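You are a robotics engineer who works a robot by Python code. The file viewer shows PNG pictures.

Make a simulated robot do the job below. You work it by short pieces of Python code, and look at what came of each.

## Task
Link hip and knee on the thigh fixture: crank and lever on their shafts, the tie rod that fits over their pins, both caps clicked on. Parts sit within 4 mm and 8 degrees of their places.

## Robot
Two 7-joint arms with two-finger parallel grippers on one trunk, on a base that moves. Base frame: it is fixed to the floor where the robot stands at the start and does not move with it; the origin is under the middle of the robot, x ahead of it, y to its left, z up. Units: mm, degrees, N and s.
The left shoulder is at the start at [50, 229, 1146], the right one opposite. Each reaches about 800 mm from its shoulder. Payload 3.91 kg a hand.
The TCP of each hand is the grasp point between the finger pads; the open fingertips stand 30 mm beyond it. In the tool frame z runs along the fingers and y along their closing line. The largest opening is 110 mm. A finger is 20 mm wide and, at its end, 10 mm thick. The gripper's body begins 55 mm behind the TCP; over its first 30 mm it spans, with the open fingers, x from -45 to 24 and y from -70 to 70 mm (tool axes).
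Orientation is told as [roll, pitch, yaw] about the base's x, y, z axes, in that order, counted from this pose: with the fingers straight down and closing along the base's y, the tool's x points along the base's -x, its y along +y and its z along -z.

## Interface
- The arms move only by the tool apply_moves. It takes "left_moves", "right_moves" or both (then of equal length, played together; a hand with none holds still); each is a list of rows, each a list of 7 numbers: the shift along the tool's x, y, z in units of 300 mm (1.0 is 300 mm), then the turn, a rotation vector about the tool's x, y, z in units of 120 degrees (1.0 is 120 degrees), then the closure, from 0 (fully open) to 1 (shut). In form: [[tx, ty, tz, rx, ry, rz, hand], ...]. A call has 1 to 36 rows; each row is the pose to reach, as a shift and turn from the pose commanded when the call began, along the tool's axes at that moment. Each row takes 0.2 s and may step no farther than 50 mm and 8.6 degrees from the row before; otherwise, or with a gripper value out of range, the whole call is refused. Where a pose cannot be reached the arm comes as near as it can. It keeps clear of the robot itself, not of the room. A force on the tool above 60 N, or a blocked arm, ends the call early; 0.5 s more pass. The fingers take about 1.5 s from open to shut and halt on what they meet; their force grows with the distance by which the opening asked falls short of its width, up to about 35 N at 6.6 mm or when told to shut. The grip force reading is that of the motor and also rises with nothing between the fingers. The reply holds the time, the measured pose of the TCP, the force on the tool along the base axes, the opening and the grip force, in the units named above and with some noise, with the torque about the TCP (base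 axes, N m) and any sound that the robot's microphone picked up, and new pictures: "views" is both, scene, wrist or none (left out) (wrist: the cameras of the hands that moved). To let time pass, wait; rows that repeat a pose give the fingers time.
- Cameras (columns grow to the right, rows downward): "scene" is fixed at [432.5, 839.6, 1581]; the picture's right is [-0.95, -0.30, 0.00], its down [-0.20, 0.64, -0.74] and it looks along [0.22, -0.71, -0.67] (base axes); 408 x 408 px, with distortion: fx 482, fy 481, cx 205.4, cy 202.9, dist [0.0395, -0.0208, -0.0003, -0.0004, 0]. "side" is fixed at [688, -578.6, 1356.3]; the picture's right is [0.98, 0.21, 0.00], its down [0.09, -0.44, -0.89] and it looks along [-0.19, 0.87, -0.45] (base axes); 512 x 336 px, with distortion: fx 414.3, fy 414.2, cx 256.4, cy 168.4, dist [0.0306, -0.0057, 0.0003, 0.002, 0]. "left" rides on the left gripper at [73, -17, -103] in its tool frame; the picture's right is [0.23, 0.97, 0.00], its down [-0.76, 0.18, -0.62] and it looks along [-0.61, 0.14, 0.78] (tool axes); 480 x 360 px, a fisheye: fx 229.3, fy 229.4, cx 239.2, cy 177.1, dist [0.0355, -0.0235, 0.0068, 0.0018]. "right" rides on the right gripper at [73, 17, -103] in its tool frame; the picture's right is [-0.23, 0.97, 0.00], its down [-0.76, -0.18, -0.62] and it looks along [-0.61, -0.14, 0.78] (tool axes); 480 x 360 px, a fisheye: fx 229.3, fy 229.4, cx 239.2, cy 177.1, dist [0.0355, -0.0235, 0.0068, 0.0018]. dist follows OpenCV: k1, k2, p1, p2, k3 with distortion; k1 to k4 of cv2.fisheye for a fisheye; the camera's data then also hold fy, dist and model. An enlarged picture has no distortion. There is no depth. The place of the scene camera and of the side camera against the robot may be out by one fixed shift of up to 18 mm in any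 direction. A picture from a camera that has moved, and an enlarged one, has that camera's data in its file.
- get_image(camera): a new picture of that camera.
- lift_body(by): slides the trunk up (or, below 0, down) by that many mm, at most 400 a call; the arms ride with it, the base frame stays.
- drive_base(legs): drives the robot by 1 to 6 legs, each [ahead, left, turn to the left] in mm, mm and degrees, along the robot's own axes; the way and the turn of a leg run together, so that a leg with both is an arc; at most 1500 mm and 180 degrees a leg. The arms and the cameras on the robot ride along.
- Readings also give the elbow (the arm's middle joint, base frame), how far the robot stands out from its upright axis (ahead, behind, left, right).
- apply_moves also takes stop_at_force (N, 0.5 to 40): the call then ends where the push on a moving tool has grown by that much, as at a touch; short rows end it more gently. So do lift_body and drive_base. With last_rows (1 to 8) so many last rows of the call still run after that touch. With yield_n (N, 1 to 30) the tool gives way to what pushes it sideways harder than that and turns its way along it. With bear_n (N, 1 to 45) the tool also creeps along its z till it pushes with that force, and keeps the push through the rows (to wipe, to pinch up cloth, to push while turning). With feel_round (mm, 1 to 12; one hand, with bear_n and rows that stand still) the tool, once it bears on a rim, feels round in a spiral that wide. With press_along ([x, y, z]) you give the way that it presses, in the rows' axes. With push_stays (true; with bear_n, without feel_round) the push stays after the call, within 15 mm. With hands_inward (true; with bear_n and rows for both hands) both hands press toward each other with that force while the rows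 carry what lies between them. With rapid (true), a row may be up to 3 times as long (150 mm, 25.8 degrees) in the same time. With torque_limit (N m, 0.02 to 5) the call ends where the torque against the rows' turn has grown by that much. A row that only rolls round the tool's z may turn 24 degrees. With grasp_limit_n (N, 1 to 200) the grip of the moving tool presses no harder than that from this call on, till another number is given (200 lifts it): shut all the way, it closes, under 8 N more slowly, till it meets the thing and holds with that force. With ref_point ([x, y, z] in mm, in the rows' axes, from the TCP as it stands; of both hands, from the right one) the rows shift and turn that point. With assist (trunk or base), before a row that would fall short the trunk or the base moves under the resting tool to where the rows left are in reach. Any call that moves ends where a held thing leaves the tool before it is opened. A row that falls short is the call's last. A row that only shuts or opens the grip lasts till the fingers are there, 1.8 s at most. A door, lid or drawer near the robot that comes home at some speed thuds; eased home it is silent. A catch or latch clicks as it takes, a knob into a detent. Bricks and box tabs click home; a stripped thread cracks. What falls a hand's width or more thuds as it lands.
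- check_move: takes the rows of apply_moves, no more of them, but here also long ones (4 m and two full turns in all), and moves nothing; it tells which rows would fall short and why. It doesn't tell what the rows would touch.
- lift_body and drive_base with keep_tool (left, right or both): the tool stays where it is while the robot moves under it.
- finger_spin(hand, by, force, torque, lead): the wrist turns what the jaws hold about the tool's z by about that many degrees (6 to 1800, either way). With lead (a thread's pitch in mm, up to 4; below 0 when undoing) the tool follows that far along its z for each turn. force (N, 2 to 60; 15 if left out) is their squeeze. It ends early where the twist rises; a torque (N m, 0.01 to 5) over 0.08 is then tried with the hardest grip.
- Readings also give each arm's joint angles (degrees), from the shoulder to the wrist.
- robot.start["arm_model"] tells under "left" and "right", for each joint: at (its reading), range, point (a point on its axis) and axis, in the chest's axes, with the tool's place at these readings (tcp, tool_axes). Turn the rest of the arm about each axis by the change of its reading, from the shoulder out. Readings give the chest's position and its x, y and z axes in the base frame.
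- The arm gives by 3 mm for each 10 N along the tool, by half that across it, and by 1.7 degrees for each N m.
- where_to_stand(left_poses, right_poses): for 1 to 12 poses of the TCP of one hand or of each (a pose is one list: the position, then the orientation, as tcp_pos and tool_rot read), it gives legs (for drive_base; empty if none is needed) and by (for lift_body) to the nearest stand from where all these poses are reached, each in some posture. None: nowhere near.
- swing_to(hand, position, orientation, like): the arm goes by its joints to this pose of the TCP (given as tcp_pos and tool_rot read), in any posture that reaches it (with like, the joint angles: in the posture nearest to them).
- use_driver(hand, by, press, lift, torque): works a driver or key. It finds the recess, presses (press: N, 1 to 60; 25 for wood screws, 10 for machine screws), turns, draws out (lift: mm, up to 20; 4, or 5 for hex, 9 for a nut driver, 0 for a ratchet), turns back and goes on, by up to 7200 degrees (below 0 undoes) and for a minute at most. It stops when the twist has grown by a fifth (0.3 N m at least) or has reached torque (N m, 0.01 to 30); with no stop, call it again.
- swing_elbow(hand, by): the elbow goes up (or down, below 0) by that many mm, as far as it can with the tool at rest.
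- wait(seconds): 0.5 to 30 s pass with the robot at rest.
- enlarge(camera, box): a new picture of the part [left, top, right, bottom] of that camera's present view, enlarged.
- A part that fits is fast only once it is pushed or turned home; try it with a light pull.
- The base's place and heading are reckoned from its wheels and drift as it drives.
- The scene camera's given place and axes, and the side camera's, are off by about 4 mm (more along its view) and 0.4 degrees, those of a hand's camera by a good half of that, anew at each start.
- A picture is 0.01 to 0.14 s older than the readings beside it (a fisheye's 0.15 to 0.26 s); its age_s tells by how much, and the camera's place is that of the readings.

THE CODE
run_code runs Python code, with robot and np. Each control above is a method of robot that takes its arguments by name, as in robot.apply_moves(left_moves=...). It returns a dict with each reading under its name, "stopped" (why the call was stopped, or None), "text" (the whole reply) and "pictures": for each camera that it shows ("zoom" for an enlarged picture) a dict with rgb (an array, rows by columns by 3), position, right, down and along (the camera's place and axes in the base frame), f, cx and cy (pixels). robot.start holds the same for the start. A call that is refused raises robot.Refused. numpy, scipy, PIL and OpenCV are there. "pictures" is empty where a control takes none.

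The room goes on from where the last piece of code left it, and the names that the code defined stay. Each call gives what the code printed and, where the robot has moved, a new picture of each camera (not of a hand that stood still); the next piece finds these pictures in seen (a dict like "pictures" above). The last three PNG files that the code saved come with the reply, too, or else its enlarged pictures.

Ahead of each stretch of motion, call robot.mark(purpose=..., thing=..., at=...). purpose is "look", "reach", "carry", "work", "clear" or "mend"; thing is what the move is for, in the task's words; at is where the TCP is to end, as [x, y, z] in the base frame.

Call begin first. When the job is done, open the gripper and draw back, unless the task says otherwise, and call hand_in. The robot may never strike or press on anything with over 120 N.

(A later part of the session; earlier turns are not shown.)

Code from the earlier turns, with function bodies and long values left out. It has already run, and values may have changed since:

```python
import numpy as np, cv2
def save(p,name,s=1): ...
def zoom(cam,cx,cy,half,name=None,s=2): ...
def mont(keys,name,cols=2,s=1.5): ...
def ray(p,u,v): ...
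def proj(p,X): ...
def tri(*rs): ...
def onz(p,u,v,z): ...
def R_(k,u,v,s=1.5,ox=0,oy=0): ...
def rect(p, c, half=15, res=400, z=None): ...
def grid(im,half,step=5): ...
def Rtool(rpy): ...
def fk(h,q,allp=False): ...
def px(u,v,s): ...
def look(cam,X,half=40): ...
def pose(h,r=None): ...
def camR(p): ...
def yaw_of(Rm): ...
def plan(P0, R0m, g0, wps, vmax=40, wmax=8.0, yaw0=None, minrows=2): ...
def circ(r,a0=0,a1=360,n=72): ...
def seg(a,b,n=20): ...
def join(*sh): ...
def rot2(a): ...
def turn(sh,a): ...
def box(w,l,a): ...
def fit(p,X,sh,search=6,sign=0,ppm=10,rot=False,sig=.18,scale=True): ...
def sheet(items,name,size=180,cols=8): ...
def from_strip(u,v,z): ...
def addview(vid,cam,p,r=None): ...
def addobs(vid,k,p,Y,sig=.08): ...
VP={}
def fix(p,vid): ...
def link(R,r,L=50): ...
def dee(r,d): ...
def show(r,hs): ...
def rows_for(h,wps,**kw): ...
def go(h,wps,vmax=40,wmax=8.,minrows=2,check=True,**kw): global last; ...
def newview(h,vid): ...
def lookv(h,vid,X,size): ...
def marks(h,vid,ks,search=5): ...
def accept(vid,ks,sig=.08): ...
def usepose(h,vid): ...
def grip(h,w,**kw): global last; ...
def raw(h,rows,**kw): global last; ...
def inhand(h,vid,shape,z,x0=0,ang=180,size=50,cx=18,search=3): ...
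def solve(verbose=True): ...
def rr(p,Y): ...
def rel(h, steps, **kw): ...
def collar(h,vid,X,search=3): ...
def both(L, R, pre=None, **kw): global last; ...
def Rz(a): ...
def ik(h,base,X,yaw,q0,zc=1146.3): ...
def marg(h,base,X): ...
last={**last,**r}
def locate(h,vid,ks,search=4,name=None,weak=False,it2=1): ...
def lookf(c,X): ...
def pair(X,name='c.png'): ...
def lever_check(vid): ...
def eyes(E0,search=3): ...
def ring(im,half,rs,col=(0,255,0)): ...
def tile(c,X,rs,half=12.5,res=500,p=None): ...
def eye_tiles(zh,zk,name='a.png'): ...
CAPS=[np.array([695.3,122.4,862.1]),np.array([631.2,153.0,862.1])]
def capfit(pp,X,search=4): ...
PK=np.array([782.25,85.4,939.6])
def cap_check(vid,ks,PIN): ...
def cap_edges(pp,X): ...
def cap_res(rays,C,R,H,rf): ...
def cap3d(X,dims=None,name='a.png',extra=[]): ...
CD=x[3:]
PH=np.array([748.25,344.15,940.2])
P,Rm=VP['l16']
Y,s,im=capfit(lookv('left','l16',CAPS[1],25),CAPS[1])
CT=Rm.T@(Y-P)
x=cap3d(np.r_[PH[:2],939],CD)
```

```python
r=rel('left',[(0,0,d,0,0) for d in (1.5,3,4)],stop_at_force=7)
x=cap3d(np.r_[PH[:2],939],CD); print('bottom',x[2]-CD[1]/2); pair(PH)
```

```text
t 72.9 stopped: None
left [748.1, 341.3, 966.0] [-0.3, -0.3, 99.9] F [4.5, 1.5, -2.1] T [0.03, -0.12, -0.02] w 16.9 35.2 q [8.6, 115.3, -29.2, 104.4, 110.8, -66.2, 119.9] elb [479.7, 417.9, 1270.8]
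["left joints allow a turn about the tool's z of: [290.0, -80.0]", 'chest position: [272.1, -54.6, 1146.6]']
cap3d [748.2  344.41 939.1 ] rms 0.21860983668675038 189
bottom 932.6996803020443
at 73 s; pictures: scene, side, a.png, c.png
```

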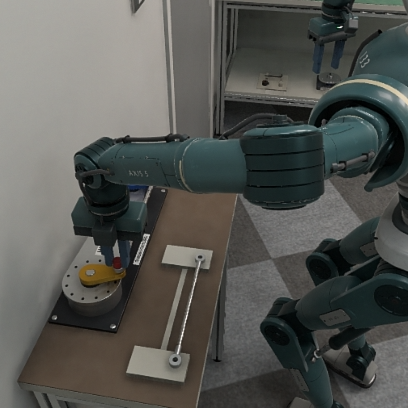

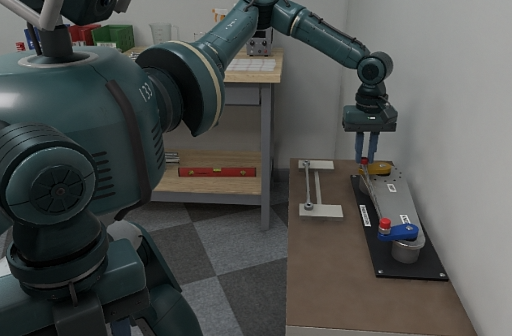

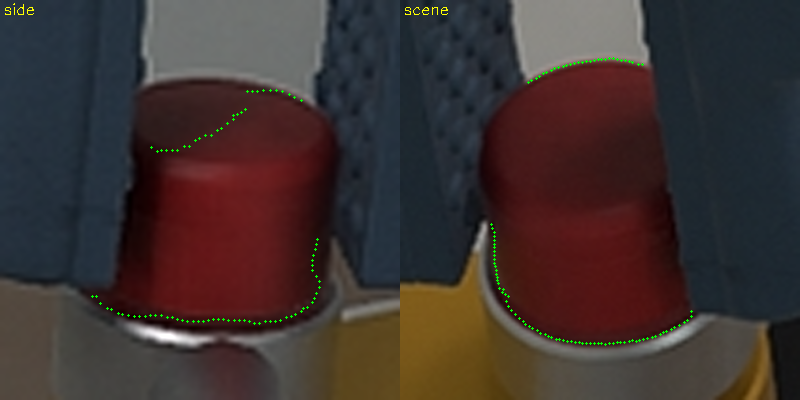

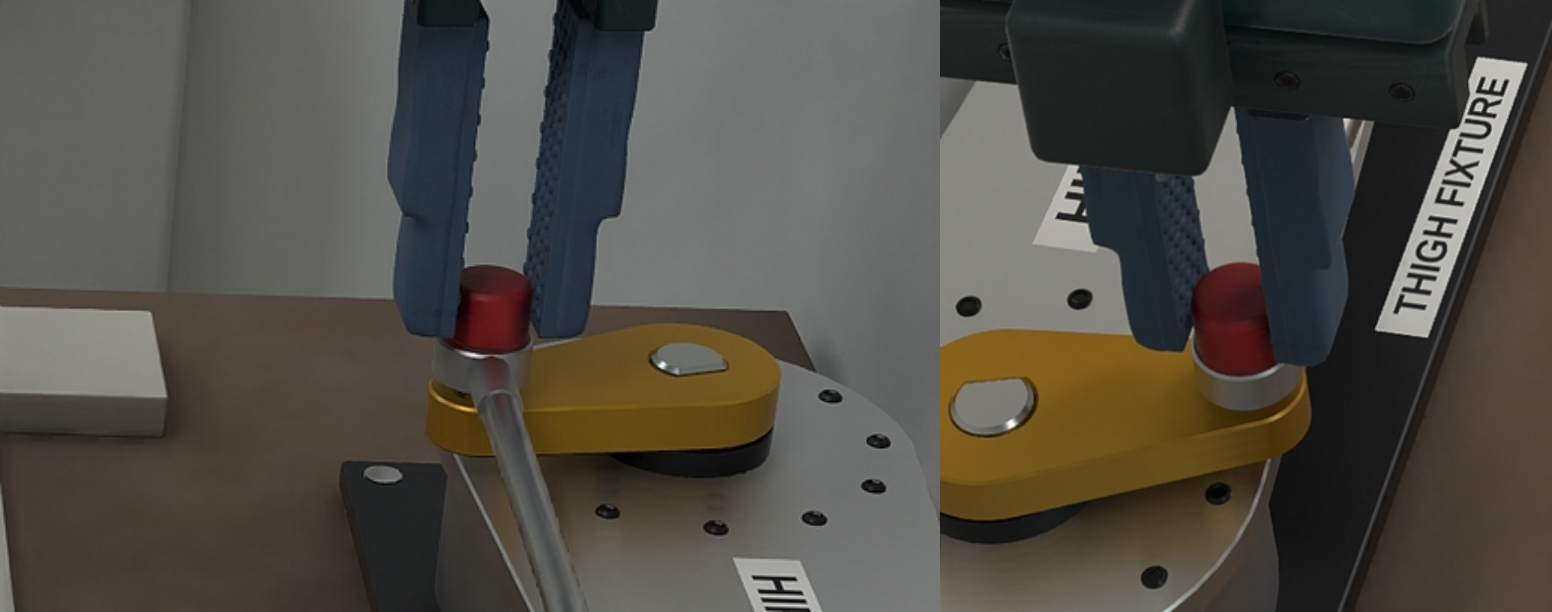

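```python
robot.mark(purpose='clear',thing='cap',at=[640,350,1080])
r=rel('left',[(1.0,.3,-2.5,0,0),(1.0,.3,-2.5,0,34)])
r=go('left',[(745,342,1000,99,55),(640,350,1080,80,110)],vmax=24)
for X in(PH,PK):
    x=cap3d(np.r_[X[:2],939],CD); print('bottom',x[2]-CD[1]/2)
pair(PH+[15,5,-10],'a.png'); pair(PK+[15,5,-10],'b.png')
save(np.hstack([cv2.resize(zoom('side',375,225,125)['rgb'],(940,612)),cv2.resize(zoom('scene',135,275,125)['rgb'],(612,612))]),'c.png')
```

```text
t 73.6 stopped: None
left [748.6, 340.9, 965.9] [0.2, -0.2, 99.9] F [-0.1, -0.6, 0.2] T [0.07, -0.01, -0.04] w 33.9 0.0 q [8.0, 114.7, -28.5, 103.7, 110.9, -66.9, 119.6] elb [480.1, 418.2, 1271.2]
["left joints allow a turn about the tool's z of: [290.0, -80.0]", 'chest position: [271.5, -55.7, 1145.4]']
t 76.0 stopped: None
left [637.8, 351.5, 1077.4] [-0.4, 0.0, 79.9] F [-0.2, 0.2, 0.5] T [-0.01, -0.01, 0.0] w 107.9 0.1 q [40.3, 135.0, -44.7, 119.3, 121.2, -78.4, 93.2] elb [345.8, 402.2, 1312.9]
["left joints allow a turn about the tool's z of: [270.0, -90.0]", 'chest position: [271.5, -55.6, 1145.5]']
cap3d [748.26 343.66 938.73] rms 0.1114665380436719 350
bottom 932.3267648261118
cap3d [781.2   78.54 942.75] rms 0.06411543498373953 185
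bottom 936.3465961925649
at 76 s; pictures: scene, left, side, a.png, b.png, c.png
```

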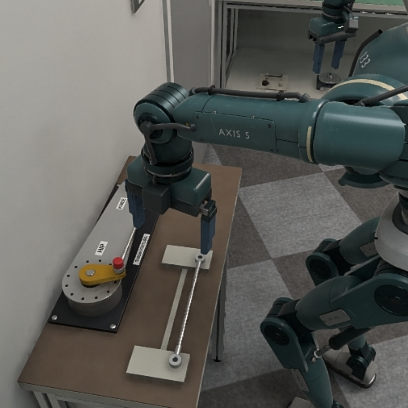

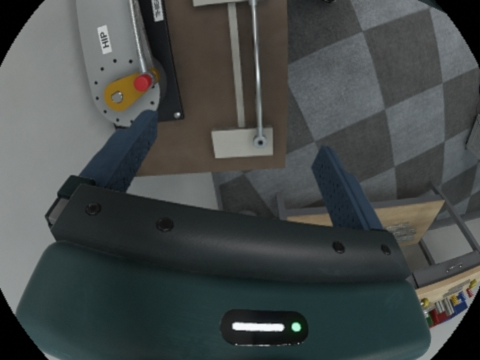

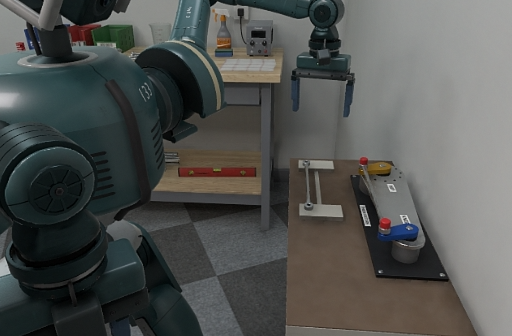

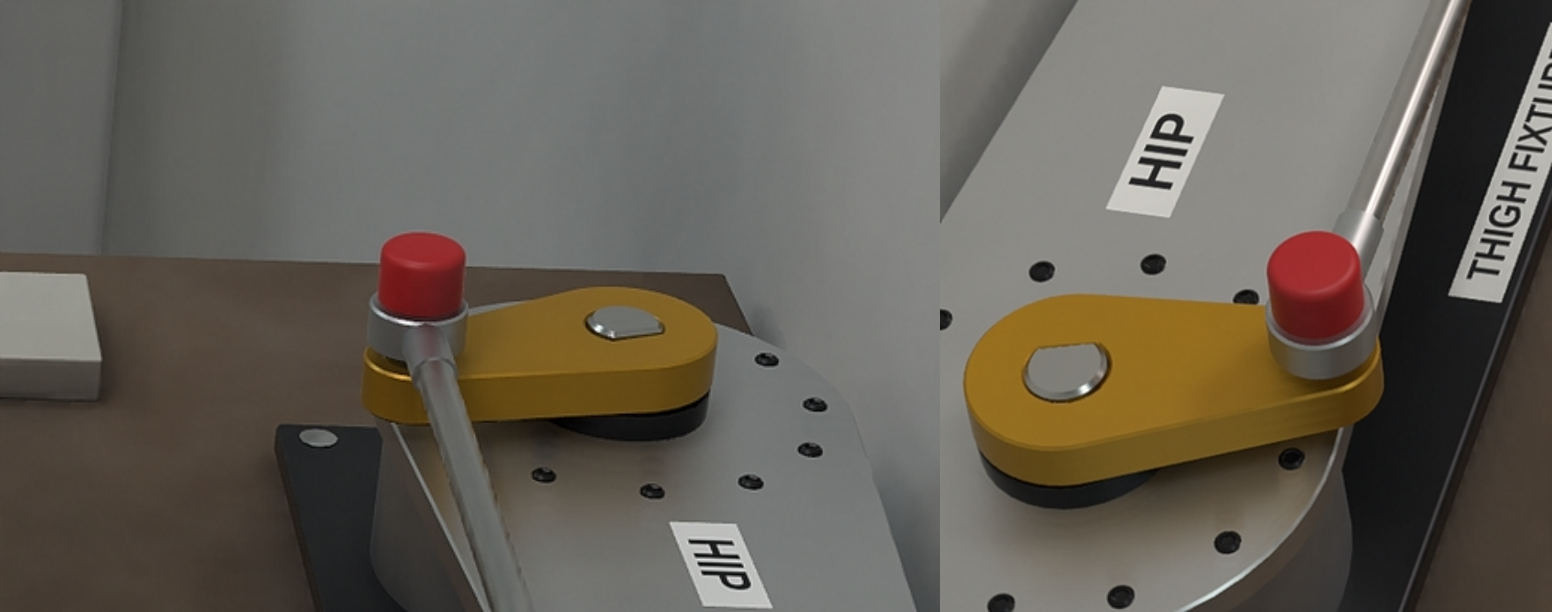

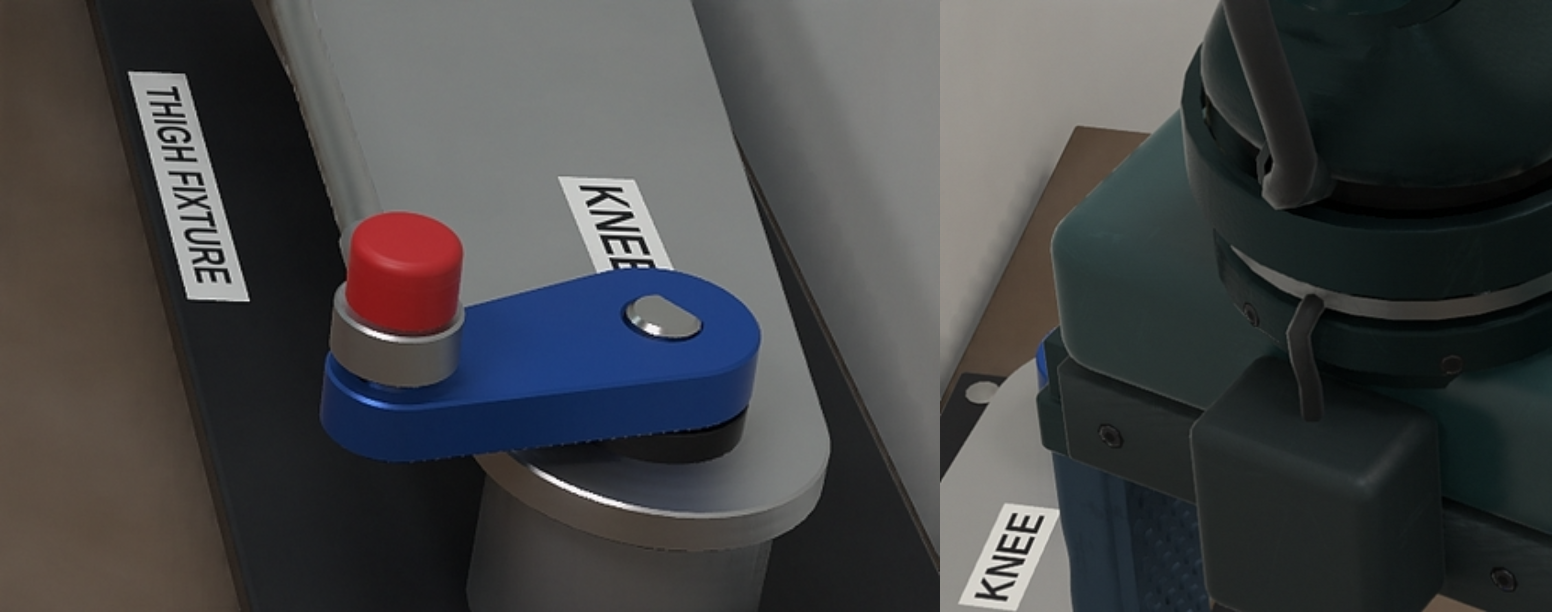

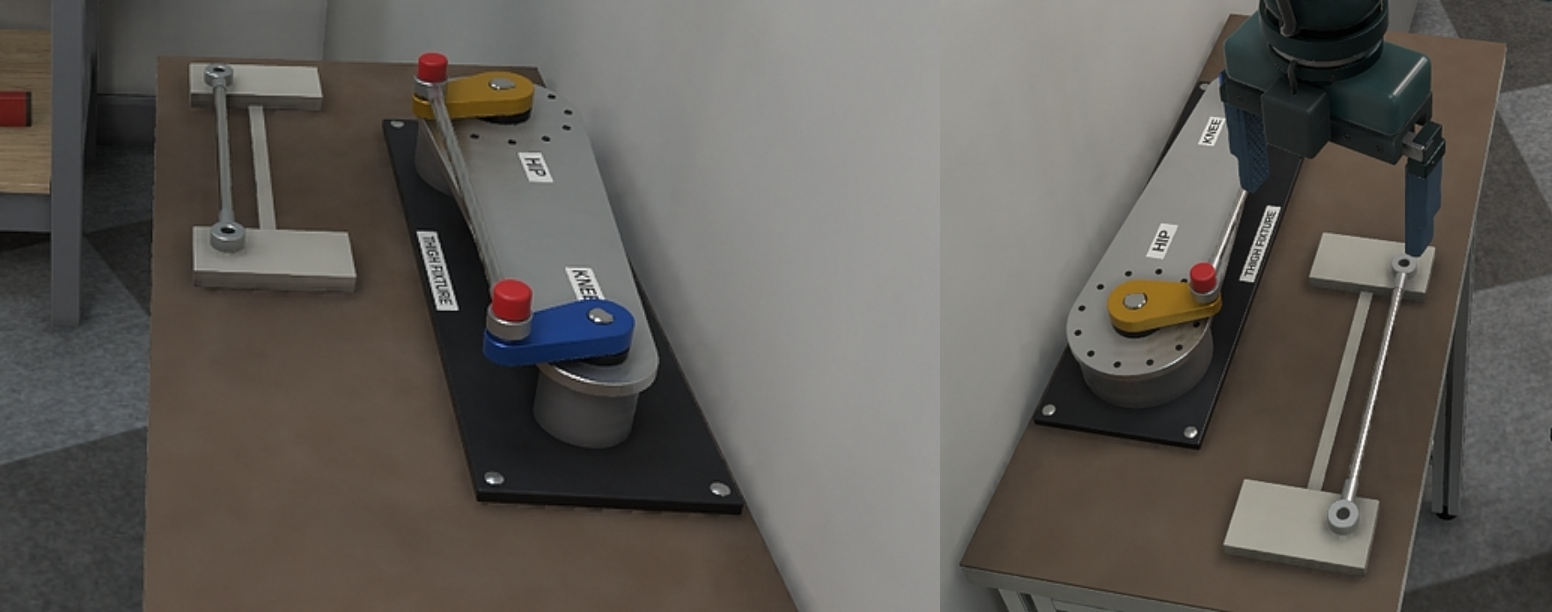

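Request:
hand_in()

```text
Handed in.
```

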